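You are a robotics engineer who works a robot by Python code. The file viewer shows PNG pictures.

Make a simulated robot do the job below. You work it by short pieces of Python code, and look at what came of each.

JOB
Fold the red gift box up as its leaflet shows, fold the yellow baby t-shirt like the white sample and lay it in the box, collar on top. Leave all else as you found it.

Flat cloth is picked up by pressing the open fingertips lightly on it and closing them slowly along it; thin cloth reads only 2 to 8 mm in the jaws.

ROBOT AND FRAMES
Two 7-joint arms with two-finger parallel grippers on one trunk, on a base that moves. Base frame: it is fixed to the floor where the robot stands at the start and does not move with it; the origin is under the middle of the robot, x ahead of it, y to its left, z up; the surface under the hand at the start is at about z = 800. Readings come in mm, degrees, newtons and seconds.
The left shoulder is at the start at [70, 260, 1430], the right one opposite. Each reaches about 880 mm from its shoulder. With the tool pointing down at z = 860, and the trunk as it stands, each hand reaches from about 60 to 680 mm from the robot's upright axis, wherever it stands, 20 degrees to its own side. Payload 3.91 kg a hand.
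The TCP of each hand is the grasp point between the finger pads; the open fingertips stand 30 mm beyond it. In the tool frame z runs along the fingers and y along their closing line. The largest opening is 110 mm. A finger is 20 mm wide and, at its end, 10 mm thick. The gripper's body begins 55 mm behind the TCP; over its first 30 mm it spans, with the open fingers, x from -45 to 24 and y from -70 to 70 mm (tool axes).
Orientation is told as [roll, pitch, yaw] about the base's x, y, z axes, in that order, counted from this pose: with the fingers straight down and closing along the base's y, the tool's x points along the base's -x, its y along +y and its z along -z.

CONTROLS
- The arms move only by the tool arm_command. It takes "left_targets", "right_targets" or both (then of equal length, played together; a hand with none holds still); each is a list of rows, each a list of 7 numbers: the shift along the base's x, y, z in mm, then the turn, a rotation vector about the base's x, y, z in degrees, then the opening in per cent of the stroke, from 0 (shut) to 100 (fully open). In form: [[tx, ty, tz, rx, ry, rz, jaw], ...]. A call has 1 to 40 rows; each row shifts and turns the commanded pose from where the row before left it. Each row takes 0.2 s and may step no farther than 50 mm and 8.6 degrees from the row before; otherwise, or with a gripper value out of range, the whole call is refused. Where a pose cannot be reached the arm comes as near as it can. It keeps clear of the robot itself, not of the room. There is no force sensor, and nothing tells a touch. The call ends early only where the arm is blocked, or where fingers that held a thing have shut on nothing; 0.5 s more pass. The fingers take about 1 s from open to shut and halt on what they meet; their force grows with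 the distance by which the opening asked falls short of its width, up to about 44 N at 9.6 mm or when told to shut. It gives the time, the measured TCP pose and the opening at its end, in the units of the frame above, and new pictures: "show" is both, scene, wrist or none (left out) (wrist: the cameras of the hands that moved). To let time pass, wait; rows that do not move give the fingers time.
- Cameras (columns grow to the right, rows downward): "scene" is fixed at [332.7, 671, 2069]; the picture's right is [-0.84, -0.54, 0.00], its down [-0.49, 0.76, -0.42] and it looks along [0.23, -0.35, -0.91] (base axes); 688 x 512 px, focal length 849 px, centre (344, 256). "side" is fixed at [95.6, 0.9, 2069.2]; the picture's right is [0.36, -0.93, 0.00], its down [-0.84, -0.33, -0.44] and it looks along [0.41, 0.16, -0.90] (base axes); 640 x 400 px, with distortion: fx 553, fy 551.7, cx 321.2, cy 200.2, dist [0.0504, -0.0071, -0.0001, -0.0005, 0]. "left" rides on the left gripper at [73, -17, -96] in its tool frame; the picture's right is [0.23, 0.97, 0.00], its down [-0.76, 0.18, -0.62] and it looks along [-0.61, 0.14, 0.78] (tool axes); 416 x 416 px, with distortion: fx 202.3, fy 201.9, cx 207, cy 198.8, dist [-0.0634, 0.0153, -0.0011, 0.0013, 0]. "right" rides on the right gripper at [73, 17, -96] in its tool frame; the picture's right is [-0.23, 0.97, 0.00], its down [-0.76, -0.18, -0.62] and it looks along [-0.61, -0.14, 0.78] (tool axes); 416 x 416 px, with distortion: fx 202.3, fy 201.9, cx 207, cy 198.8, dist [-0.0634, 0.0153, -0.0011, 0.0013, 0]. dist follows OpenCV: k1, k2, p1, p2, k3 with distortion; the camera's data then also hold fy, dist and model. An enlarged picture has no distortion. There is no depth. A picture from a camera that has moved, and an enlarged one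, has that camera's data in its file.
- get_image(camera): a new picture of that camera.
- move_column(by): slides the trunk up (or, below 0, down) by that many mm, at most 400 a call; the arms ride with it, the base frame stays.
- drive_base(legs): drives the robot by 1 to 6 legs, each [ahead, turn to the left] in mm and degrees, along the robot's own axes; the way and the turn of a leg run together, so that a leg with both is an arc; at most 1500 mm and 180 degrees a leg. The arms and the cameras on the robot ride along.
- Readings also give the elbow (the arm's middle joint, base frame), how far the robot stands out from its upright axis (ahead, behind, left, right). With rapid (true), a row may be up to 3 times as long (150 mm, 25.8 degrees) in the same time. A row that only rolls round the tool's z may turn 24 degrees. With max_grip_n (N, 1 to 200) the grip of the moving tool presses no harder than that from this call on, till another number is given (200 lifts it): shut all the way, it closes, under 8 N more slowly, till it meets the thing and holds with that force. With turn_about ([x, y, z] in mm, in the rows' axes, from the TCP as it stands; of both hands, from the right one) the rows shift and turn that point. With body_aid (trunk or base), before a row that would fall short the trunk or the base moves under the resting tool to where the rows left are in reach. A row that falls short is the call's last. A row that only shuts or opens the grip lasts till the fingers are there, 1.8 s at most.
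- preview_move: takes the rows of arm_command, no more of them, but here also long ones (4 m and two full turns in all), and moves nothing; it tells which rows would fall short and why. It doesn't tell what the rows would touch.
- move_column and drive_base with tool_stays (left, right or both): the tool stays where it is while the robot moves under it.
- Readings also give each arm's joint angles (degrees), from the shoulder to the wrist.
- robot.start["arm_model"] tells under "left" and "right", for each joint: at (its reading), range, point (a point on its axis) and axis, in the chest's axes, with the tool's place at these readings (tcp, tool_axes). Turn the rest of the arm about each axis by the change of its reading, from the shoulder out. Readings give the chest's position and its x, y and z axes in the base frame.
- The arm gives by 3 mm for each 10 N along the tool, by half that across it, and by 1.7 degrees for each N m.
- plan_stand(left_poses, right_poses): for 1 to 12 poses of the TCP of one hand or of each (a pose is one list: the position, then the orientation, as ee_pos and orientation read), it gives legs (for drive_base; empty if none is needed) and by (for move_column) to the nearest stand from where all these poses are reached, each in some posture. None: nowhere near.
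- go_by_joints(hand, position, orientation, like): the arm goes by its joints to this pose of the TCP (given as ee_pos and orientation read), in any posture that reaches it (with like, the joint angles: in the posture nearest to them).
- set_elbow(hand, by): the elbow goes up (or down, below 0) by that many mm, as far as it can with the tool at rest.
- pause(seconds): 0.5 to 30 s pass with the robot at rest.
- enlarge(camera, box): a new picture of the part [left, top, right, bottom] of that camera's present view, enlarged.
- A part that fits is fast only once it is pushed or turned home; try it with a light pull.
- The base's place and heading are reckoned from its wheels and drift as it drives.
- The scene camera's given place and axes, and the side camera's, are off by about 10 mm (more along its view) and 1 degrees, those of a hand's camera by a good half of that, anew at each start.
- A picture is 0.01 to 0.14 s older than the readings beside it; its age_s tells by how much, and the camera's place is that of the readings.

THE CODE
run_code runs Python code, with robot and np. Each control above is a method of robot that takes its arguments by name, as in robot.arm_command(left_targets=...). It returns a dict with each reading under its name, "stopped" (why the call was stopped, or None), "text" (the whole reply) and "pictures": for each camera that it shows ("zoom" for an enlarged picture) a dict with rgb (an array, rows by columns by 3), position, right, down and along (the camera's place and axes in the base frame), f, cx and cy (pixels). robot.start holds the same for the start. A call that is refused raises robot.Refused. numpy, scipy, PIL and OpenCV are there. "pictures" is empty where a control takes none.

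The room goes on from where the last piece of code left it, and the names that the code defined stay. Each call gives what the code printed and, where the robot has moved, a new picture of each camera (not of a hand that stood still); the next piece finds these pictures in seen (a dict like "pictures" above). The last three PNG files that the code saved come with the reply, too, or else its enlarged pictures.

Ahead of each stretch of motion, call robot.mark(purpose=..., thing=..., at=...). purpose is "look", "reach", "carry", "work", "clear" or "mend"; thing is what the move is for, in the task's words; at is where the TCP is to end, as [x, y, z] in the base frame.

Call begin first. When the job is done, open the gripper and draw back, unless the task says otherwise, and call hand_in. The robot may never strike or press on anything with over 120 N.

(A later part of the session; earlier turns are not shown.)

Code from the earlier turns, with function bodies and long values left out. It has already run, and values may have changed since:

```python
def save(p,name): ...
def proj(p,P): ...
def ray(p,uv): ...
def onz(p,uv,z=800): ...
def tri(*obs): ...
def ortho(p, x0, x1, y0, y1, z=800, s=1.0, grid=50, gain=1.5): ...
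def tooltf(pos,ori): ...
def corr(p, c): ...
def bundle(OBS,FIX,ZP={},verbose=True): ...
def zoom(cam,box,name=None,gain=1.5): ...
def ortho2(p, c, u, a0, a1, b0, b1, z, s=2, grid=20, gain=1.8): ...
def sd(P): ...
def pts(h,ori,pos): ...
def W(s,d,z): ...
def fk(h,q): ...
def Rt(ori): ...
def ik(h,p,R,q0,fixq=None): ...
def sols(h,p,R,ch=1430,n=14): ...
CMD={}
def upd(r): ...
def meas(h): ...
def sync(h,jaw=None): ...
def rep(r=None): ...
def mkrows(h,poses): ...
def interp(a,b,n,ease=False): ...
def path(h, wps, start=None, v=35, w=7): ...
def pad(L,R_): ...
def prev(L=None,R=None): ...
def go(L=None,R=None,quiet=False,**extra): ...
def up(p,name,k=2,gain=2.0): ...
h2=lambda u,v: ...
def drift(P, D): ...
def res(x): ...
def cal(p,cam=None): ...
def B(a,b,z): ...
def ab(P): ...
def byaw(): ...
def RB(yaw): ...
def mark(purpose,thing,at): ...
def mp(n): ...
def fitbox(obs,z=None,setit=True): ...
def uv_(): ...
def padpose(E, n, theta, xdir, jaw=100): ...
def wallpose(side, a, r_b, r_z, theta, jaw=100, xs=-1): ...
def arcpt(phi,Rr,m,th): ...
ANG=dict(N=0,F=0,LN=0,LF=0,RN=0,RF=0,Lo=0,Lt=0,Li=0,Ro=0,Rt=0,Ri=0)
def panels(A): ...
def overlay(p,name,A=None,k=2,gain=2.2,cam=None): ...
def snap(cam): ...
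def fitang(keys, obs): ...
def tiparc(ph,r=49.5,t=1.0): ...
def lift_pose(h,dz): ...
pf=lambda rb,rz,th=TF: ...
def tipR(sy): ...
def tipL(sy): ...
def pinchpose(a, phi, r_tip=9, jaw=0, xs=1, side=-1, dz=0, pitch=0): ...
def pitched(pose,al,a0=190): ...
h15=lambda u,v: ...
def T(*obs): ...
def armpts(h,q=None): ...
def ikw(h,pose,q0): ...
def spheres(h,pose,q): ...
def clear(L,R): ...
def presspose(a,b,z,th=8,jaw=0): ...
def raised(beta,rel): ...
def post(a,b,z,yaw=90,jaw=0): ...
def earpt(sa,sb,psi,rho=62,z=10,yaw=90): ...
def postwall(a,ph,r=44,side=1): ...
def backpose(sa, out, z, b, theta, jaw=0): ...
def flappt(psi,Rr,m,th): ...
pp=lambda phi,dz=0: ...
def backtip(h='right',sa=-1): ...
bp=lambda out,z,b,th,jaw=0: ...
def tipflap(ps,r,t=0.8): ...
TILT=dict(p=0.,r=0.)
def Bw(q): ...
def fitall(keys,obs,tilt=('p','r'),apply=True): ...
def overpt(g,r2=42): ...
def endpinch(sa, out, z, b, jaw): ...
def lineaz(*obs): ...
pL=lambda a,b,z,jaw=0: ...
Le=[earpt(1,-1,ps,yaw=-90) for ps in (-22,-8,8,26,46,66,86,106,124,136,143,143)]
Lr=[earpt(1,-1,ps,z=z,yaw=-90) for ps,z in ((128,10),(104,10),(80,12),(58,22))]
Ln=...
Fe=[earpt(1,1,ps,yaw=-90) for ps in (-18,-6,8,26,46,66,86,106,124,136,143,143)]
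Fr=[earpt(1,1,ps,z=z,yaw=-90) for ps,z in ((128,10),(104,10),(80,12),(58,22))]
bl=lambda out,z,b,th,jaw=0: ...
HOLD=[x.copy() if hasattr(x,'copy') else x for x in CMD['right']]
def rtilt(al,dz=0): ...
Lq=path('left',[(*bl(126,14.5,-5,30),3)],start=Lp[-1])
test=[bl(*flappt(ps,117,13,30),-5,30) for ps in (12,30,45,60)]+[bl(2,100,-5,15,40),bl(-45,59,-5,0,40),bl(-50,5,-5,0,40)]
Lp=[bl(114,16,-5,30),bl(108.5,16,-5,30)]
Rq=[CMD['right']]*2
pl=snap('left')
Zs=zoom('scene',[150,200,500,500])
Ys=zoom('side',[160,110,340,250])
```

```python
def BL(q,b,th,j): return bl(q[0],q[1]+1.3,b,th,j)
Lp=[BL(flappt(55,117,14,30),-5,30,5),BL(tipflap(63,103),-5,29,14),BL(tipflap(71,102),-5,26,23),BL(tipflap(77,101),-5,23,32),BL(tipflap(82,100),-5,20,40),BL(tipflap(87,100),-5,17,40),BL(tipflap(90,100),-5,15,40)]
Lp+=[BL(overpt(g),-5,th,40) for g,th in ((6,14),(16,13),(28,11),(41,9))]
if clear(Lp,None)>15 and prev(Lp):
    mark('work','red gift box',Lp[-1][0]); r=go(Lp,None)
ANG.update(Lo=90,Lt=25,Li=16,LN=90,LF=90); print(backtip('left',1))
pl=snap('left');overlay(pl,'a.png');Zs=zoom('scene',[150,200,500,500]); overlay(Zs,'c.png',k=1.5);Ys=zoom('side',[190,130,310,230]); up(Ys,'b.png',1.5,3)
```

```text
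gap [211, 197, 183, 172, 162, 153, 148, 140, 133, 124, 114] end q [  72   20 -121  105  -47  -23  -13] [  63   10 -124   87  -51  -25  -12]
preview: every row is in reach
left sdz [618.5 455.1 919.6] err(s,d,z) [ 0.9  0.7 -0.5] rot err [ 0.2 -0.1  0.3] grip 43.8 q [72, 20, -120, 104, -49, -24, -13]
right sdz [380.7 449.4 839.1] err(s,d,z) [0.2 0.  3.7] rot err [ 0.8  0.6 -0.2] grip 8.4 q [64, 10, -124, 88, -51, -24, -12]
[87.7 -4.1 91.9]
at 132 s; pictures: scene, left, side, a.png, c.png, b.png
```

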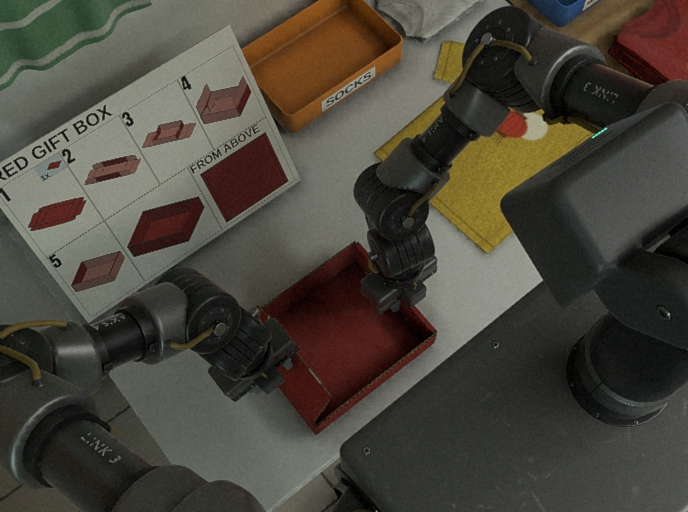

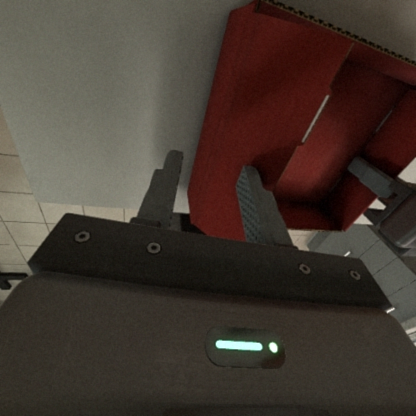

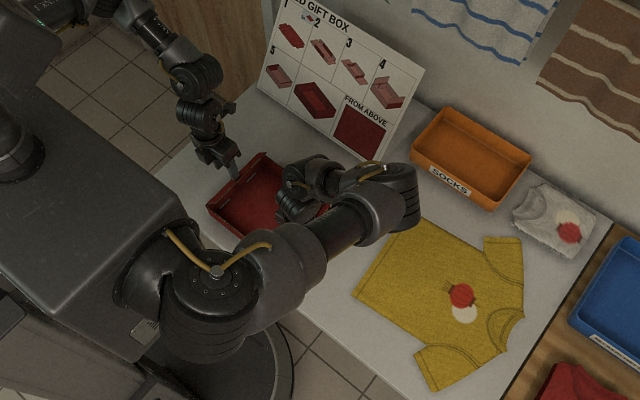

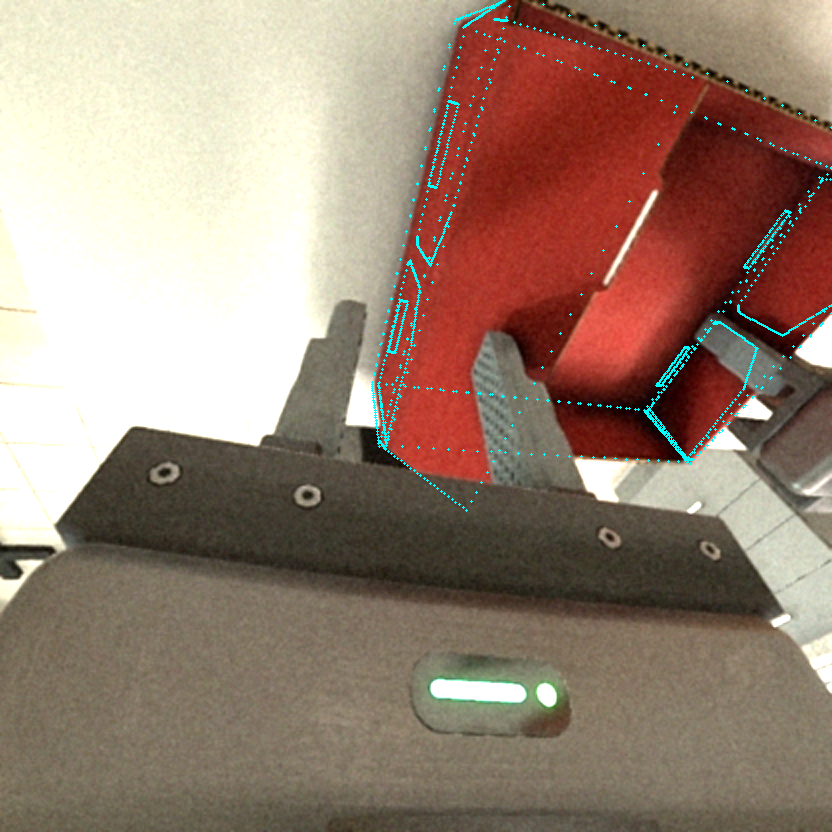

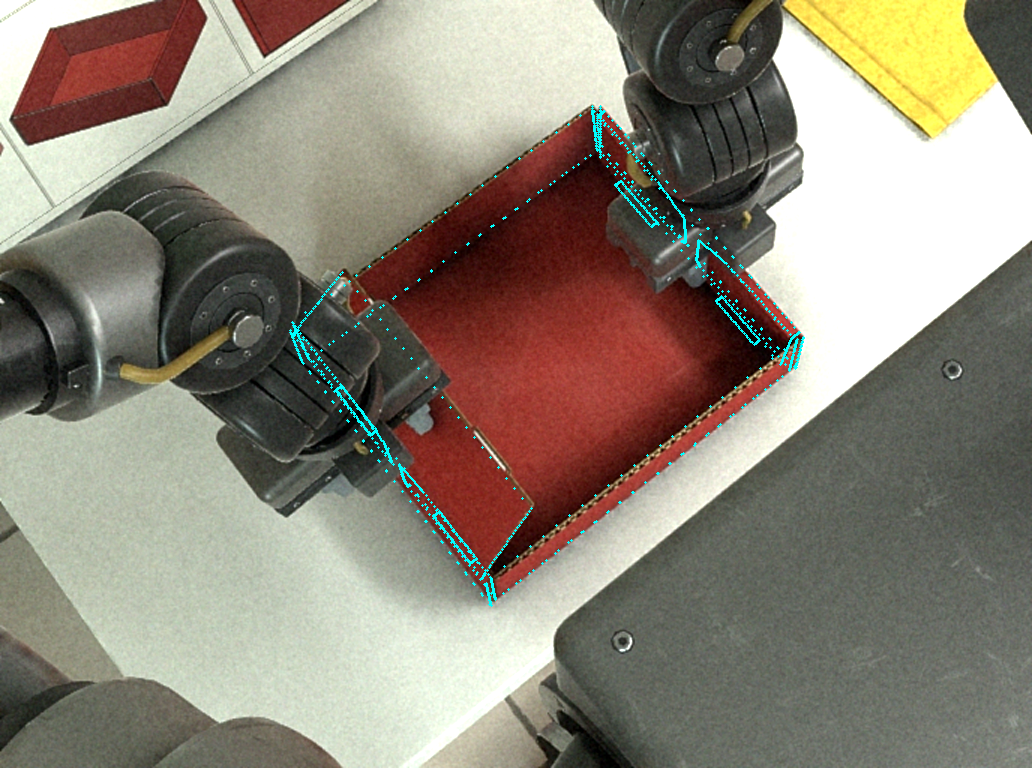

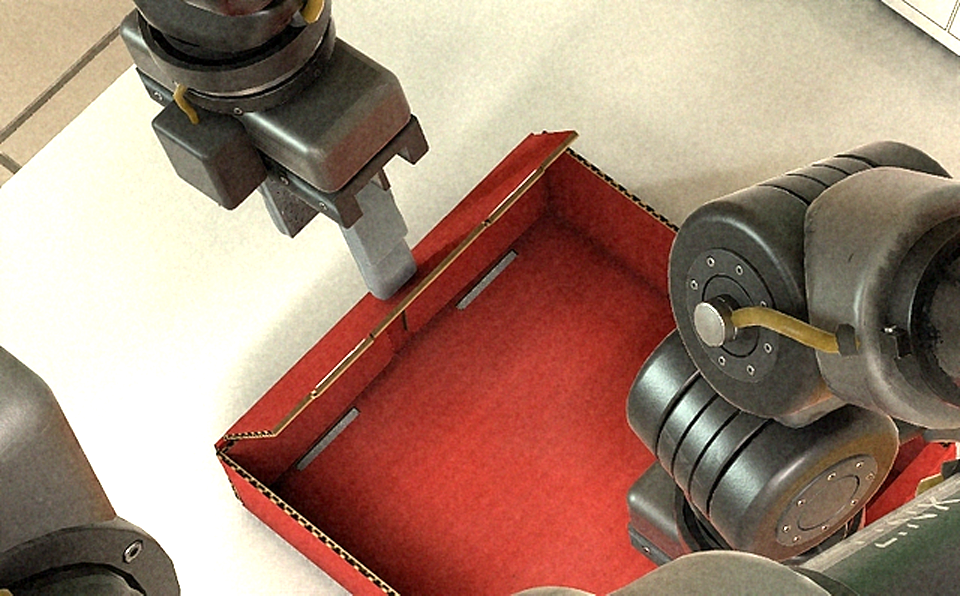

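```python
import inspect
L=path('left',[tuple(BL(overpt(g),-5,th,40))+(2,) for g,th in [(54,6),(67,4),(79,2),(90,0)]])
print(clear(L,None))
mark('work','left end wall of the gift box: fold inner wall over',L[-1][0])
go(L,None)
z1=zoom('scene',[150,130,450,355],'a.png'); 
pl=snap('left'); up(pl,'b.png',2,1.5)
```

```text
gap [108, 103, 98, 92, 88, 83, 79, 75] end q [  69   10 -120   96  -58  -24   -7] [  63   10 -124   87  -51  -25  -12]
75
left sdz [596.5 455.  894.5] err(s,d,z) [-1.3  0.6  0.4] rot err [-0.2 -0.   0.3] grip 44.1 q [70, 9, -122, 96, -56, -23, -5]
right sdz [380.7 449.4 839.1] err(s,d,z) [0.2 0.  3.7] rot err [ 0.8  0.5 -0.2] grip 8.4 q [64, 10, -124, 88, -51, -24, -12]
at 134 s; pictures: scene, left, side, a.png, b.png
```

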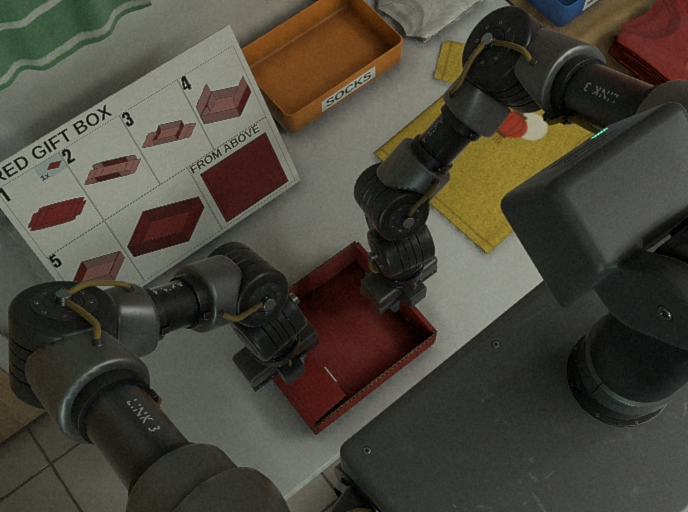

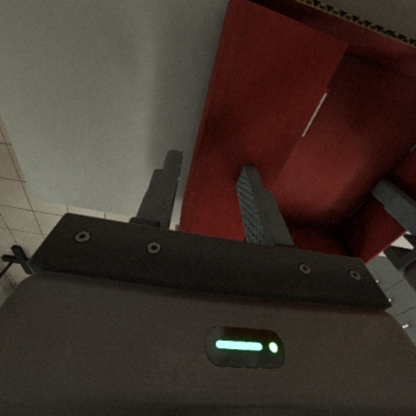

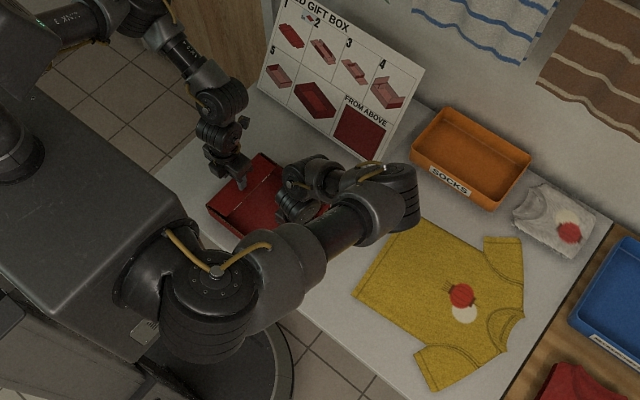

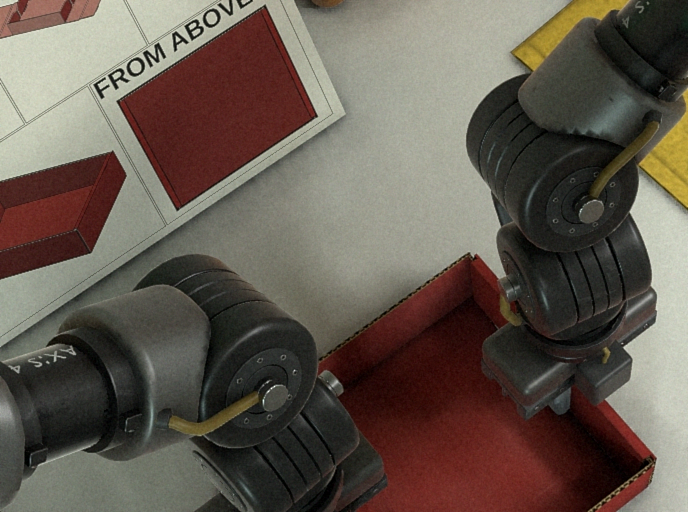

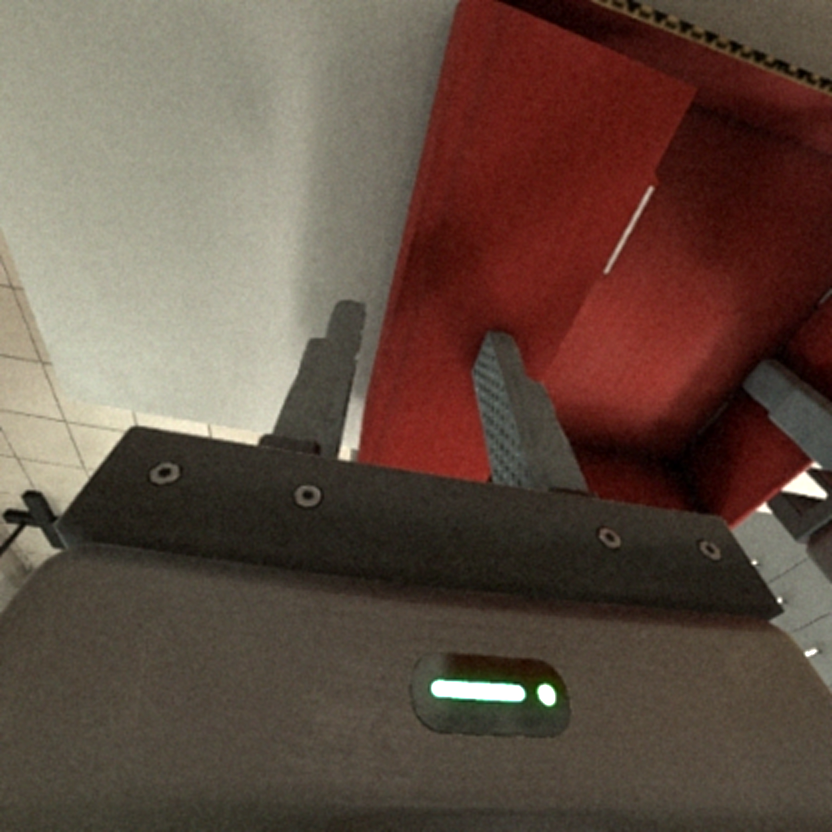

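```python
L=path('left',[tuple(BL(q,-5,0,40))+(2,) for q in [(-47,54),(-49,45),(-50.5,35),(-51,27)]])
print(clear(L,None))
mark('work','left end wall of the gift box: fold inner wall down',L[-1][0])
go(L,None)
pl=snap('left'); up(pl,'b.png',2,1.5)
pr=snap('right'); up(pr,'c.png',2,1.5)
```

```text
gap [73, 71, 69, 66, 64, 62, 61, 60] end q [  66    8 -122   89  -54  -23  -10] [  63   10 -124   87  -51  -25  -12]
60
left sdz [590.5 455.7 862.2] err(s,d,z) [-1.3  1.4  0.9] rot err [-0.2 -0.   0.3] grip 44.1 q [66, 8, -123, 89, -53, -23, -10]
right sdz [380.7 449.4 839.1] err(s,d,z) [0.2 0.  3.7] rot err [ 0.8  0.5 -0.2] grip 8.4 q [64, 10, -124, 88, -51, -24, -12]
at 136 s; pictures: scene, left, side, b.png, c.png
```

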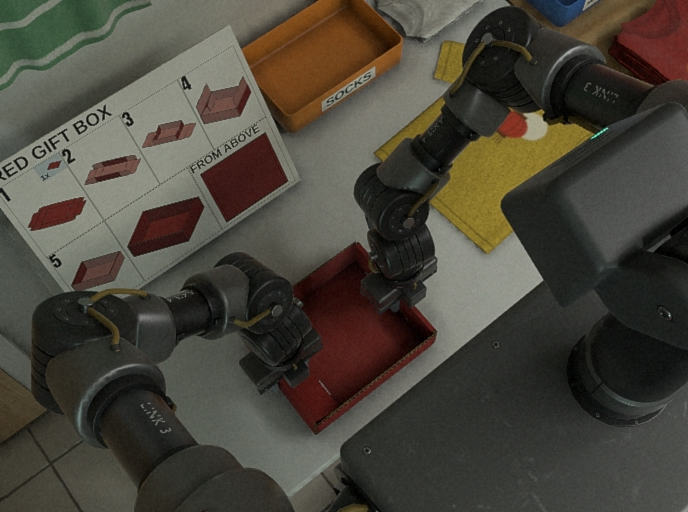

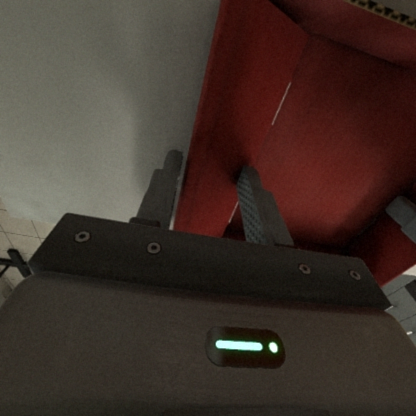

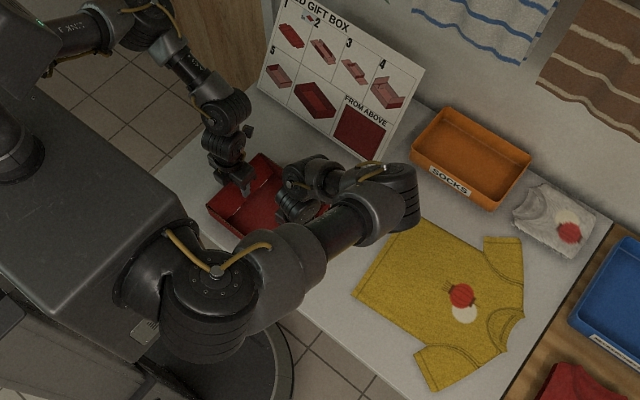

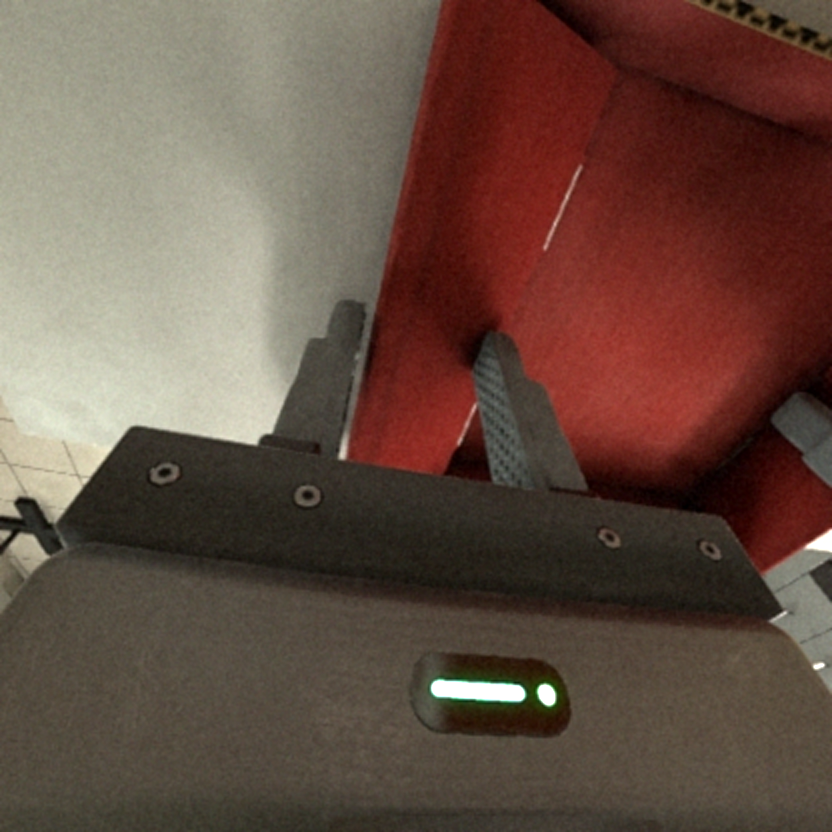

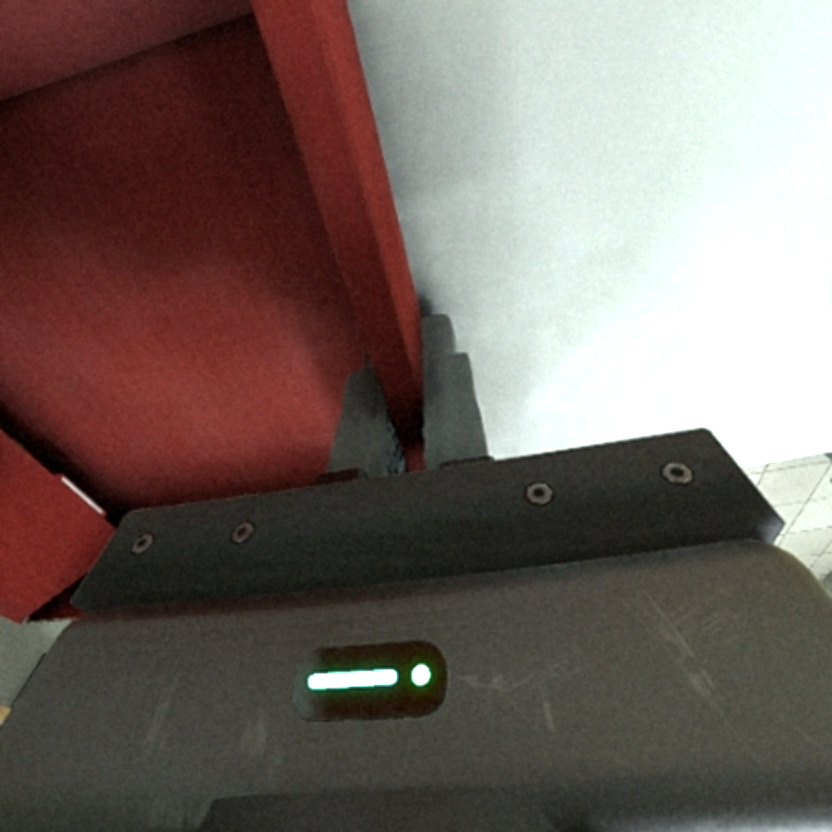

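```python
EP=lambda j,z: tuple(endpinch(1,3.0-j*0.55,z+1.0,-5,j))
L=path('left',[EP(35,24)+(2,),EP(30,17)+(2,),EP(28,9)+(2,),EP(28,3.5)+(2,),EP(20,3.5)+(2,),EP(13,3.5)+(2,)])
print(clear(L,None))
mark('work','left inner wall of the gift box: press out against the ears',L[-1][0])
go(L,None)
pl=snap('left'); up(pl,'b.png',2,1.5)
```

```text
gap [61, 62, 63, 64, 64, 64, 64, 64, 66, 68, 70, 72] end q [  63    9 -123   86  -50  -24  -15] [  63   10 -124   87  -51  -25  -12]
61
left sdz [602.5 455.1 839.3] err(s,d,z) [-4.2  0.7  1.8] rot err [-1.1 -0.2  0.2] grip 16.8 q [64, 9, -125, 87, -48, -24, -14]
right sdz [381.8 449.3 839.1] err(s,d,z) [ 1.4 -0.   3.7] rot err [ 0.8  0.4 -0.2] grip 8.4 q [64, 10, -124, 88, -51, -24, -12]
at 140 s; pictures: scene, left, side, b.png
```

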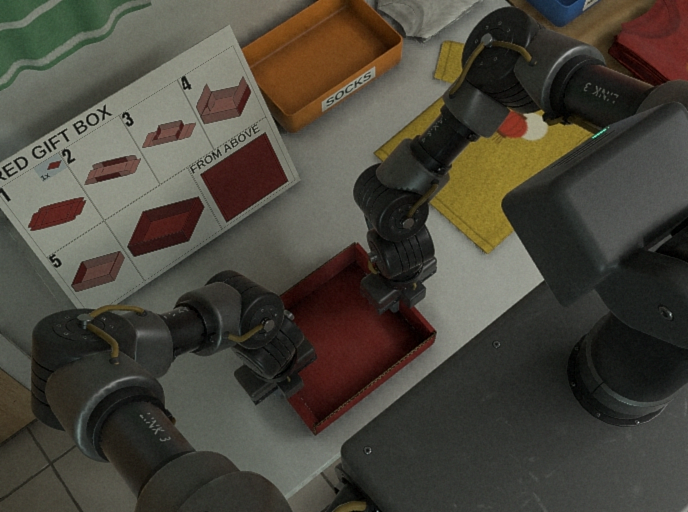

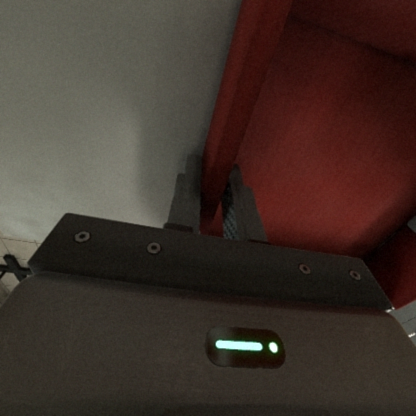

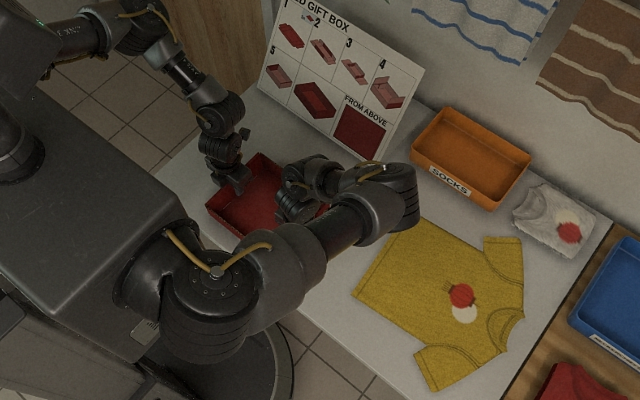

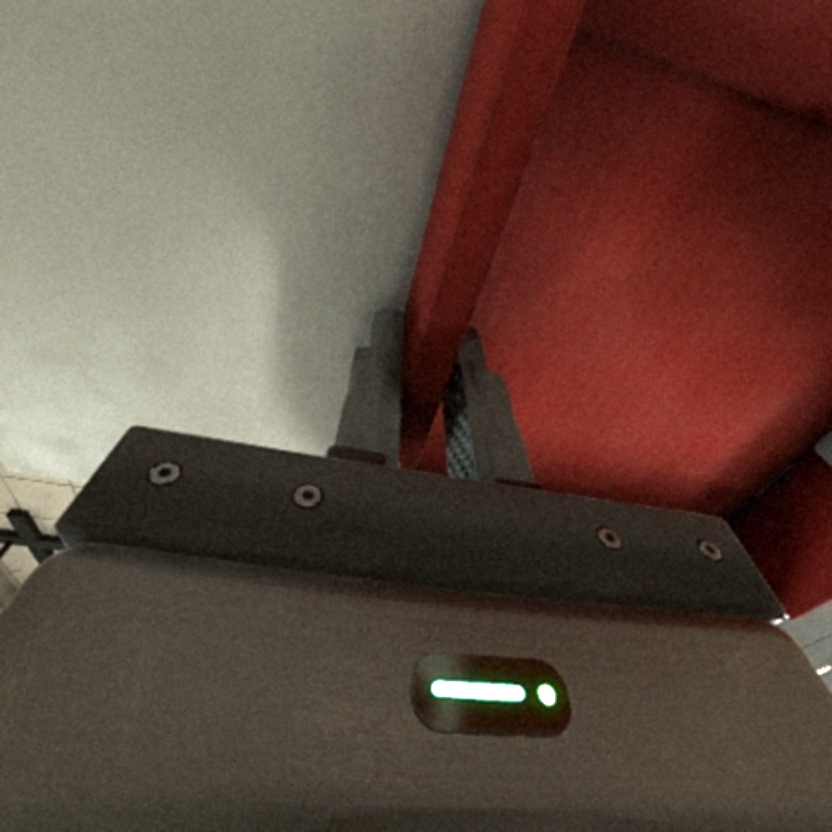

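```python
e=endpinch(1,-3.2,3.5,-5,0)
L=path('left',[tuple(e)+(3,)])+[e]
mark('work','left inner wall of the gift box: press tabs into slots',L[-1][0])
go(L,None)
pl=snap('left'); up(pl,'b.png',2,1.8)
z1=zoom('scene',[260,290,400,440],'a.png',2)
z2=zoom('side',[195,140,315,240],'c.png',2)
```

```text
left sdz [605.7 455.2 837.9] err(s,d,z) [-2.   0.8  1.4] rot err [-0.  -0.1  0.1] grip 9.0 q [64, 9, -125, 86, -50, -23, -14]
right sdz [381.8 449.3 839.1] err(s,d,z) [ 1.4 -0.   3.7] rot err [ 0.7  0.3 -0.2] grip 8.4 q [64, 10, -124, 88, -51, -24, -12]
at 146 s; pictures: scene, left, side, b.png, a.png, c.png
```

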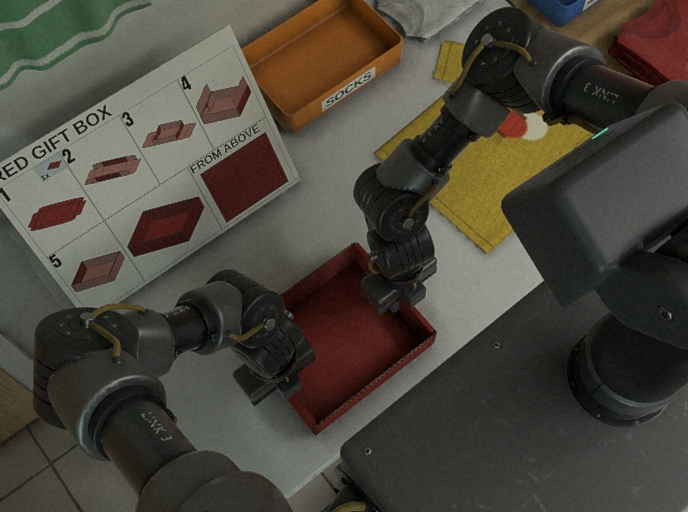

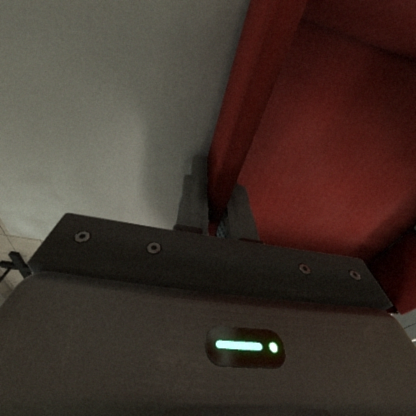

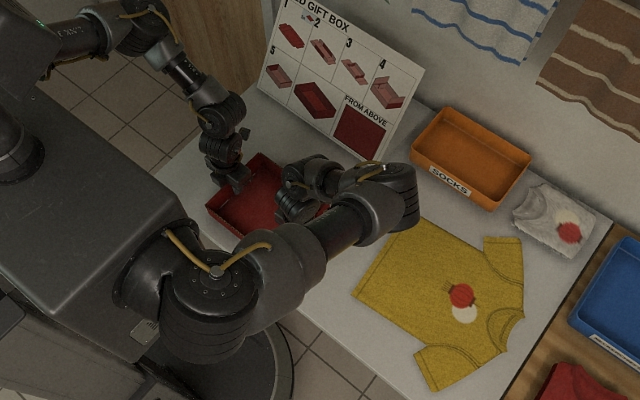

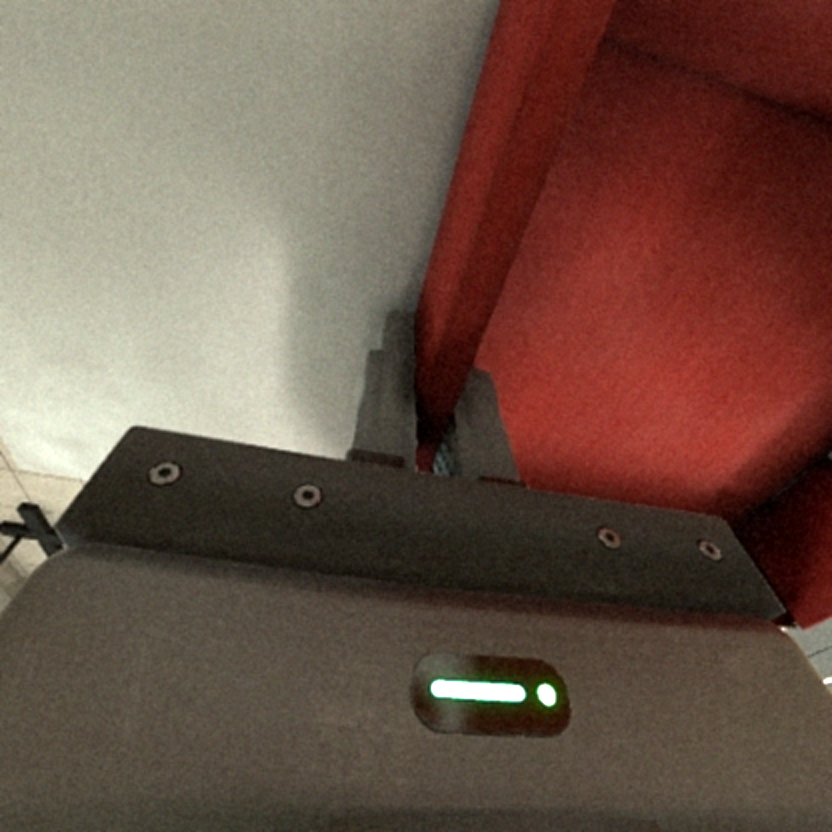

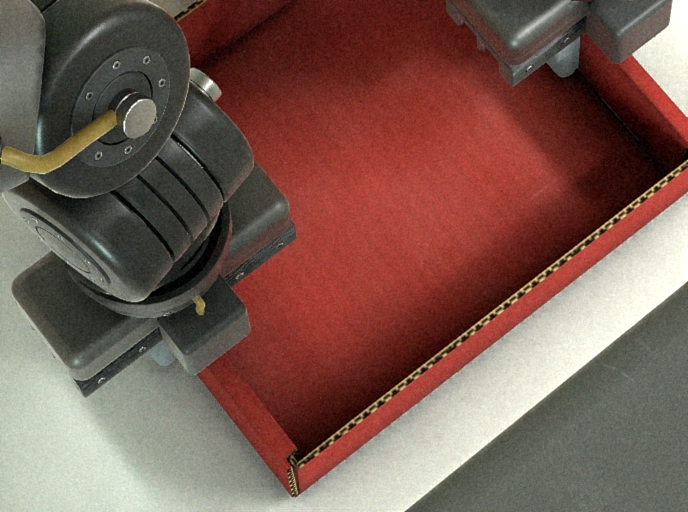

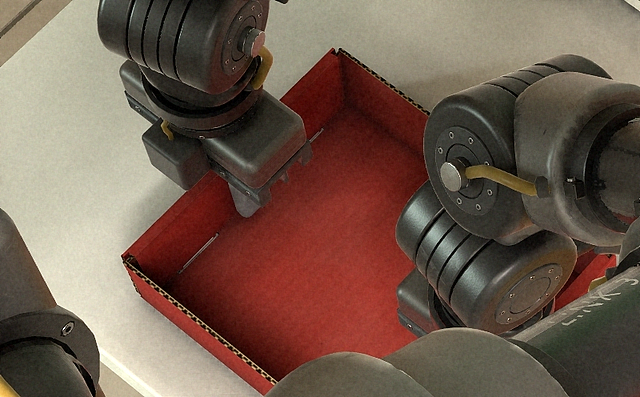

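```python
z1=zoom('side',[218,174,250,198],'a.png',2.5)
z2=zoom('side',[240,152,272,176],'b.png',2.5)
z3=zoom('scene',[385,295,440,350],'c.png',3)
```

```text
at 146 s; pictures: a.png, b.png, c.png
```

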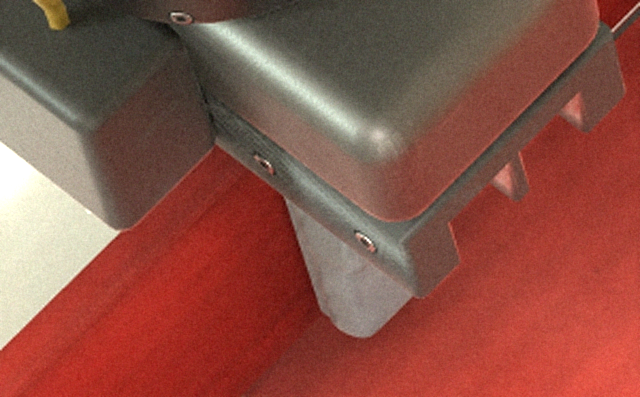

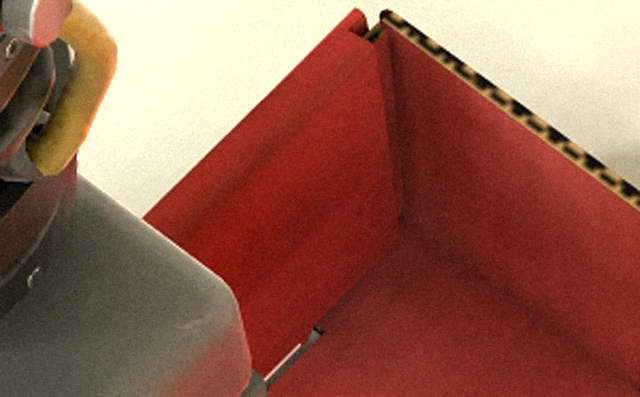

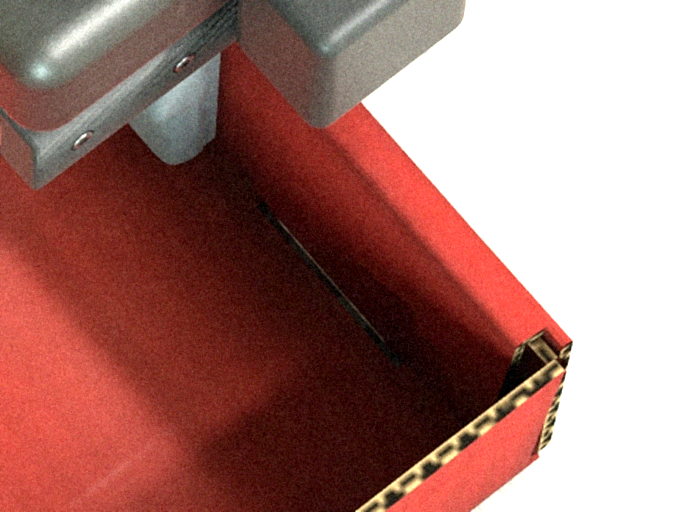

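```python
z1=zoom('side',[220,190,244,214],'a.png',2.5)
z2=zoom('side',[246,164,264,180],'b.png',2.5)
z3=zoom('scene',[398,312,428,342],'c.png',5)
```

```text
at 146 s; pictures: a.png, b.png, c.png
```

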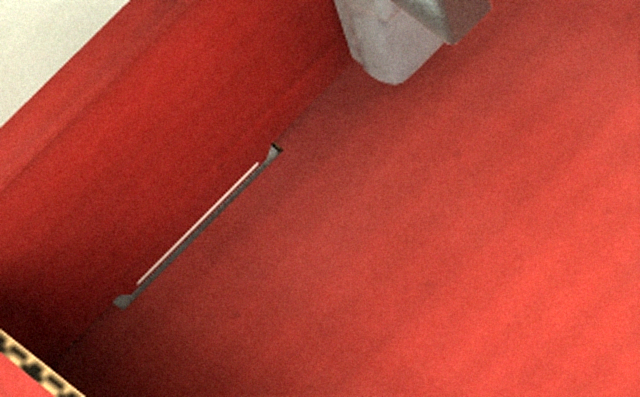

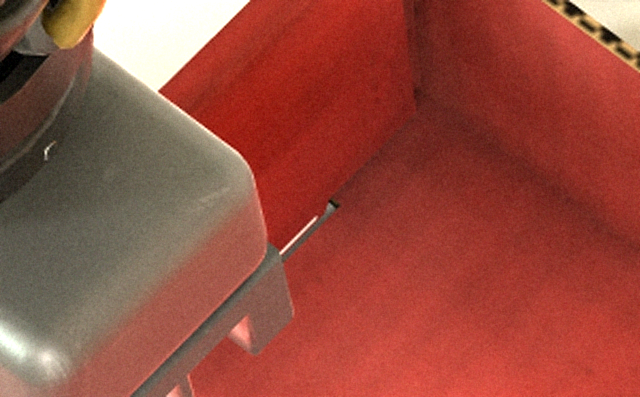

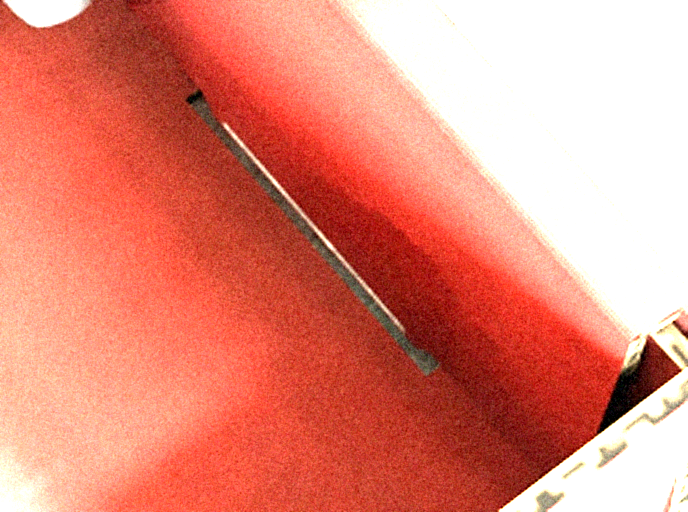

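```python
e=endpinch(1,-4.2,-2.5,-5,0)
L=path('left',[tuple(e)+(3,)])
mark('work','left inner wall of the gift box: press down into slots',L[-1][0])
r=go(L,None)
print(r['text'])
z1=zoom('side',[220,190,244,214],'a.png',2.5)
z2=zoom('side',[246,164,264,180],'b.png',2.5)
```

```text
left sdz [605.7 455.2 836.7] err(s,d,z) [-0.9  0.8  6.2] rot err [-0.  -0.1 -0. ] grip 8.7 q [64, 9, -125, 86, -49, -23, -14]
right sdz [381.8 449.3 839.1] err(s,d,z) [ 1.4 -0.   3.7] rot err [ 0.7  0.3 -0.2] grip 8.4 q [64, 10, -124, 87, -51, -24, -12]
t: 147.3
left_ee_pos: [622.0, 432.7, 836.7]
left_orientation: [0.0, 0.1, 161.5]
left_grip_width: 8.7
left_joint angles: [63.9, 8.8, -124.8, 85.5, -49.3, -22.9, -14.4]
left_elbow: [696.0, 604.0, 1249.0]
right_ee_pos: [546.3, 221.9, 839.1]
right_orientation: [0.7, -0.5, 161.4]
right_grip_width: 8.4
right_joint angles: [63.6, 10.1, -124.1, 87.4, -50.8, -23.8, -12.3]
right_elbow: [514.0, 38.0, 1248.0]
left joints allow a turn about the tool's z of: [170.0, -360.0]
trunk travel left (down, up): [-941.0, -1.0]
robot x, y, heading: [227.8, 446.8, -17.8]
stands out: [480.0, 280.0, 370.0, 380.0]
chest position: [222.5, 447.7, 1431.0]
chest axes: [[0.9527, -0.3038, 0.0018], [0.3038, 0.9527, 0.0002], [-0.0018, 0.0004, 1.0]]
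at 147 s; pictures: scene, side, a.png, b.png
```

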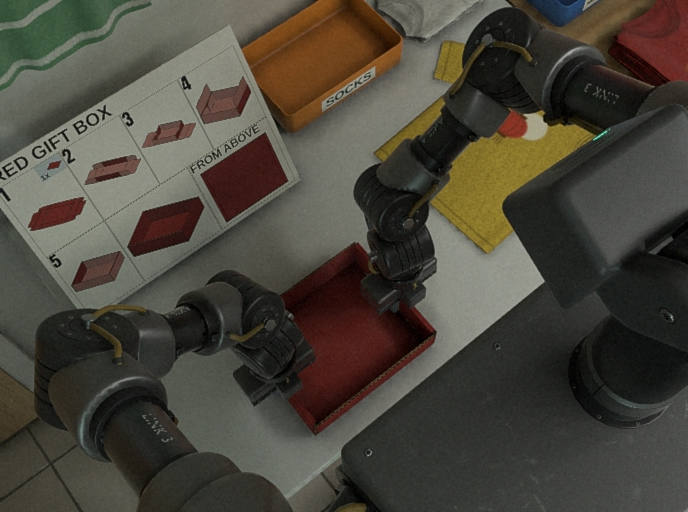

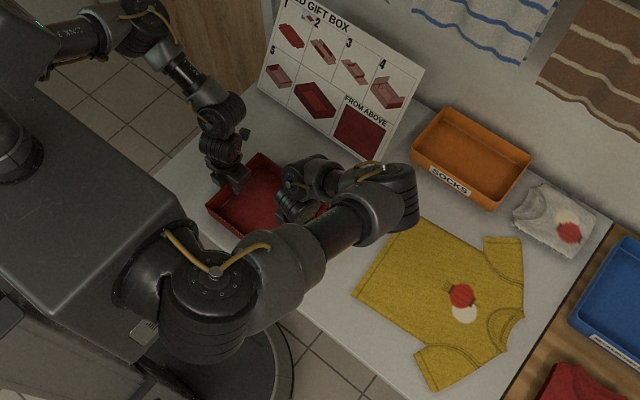

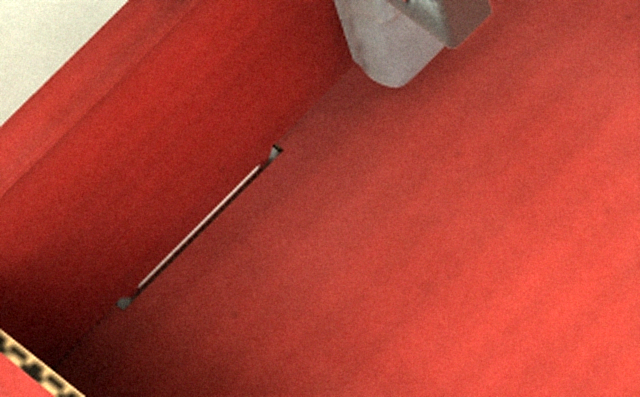

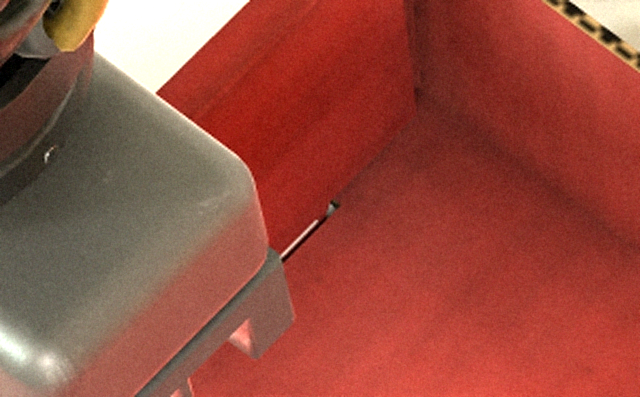

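```python
p,R,j=CMD['right']
Rr=path('right',[(p+np.array([0,0,-4.0]),None,None,2)])
mark('work','right inner wall of the gift box: press down into slots',Rr[-1][0])
go(None,Rr)
z3=zoom('scene',[398,312,428,342],'c.png',5)
z2=zoom('scene',[350,245,390,285],'b.png',4)
z1=zoom('side',[220,190,244,214],'a.png',2.5)
```

```text
left sdz [605.7 455.2 836.6] err(s,d,z) [-0.9  0.8  6.1] rot err [-0.  -0.1 -0. ] grip 8.7 q [64, 9, -125, 85, -49, -23, -14]
right sdz [381.8 449.2 839.1] err(s,d,z) [ 1.3 -0.1  7.7] rot err [ 0.7  0.2 -0.2] grip 8.4 q [64, 10, -124, 87, -51, -24, -12]
at 148 s; pictures: scene, side, c.png, b.png, a.png
```

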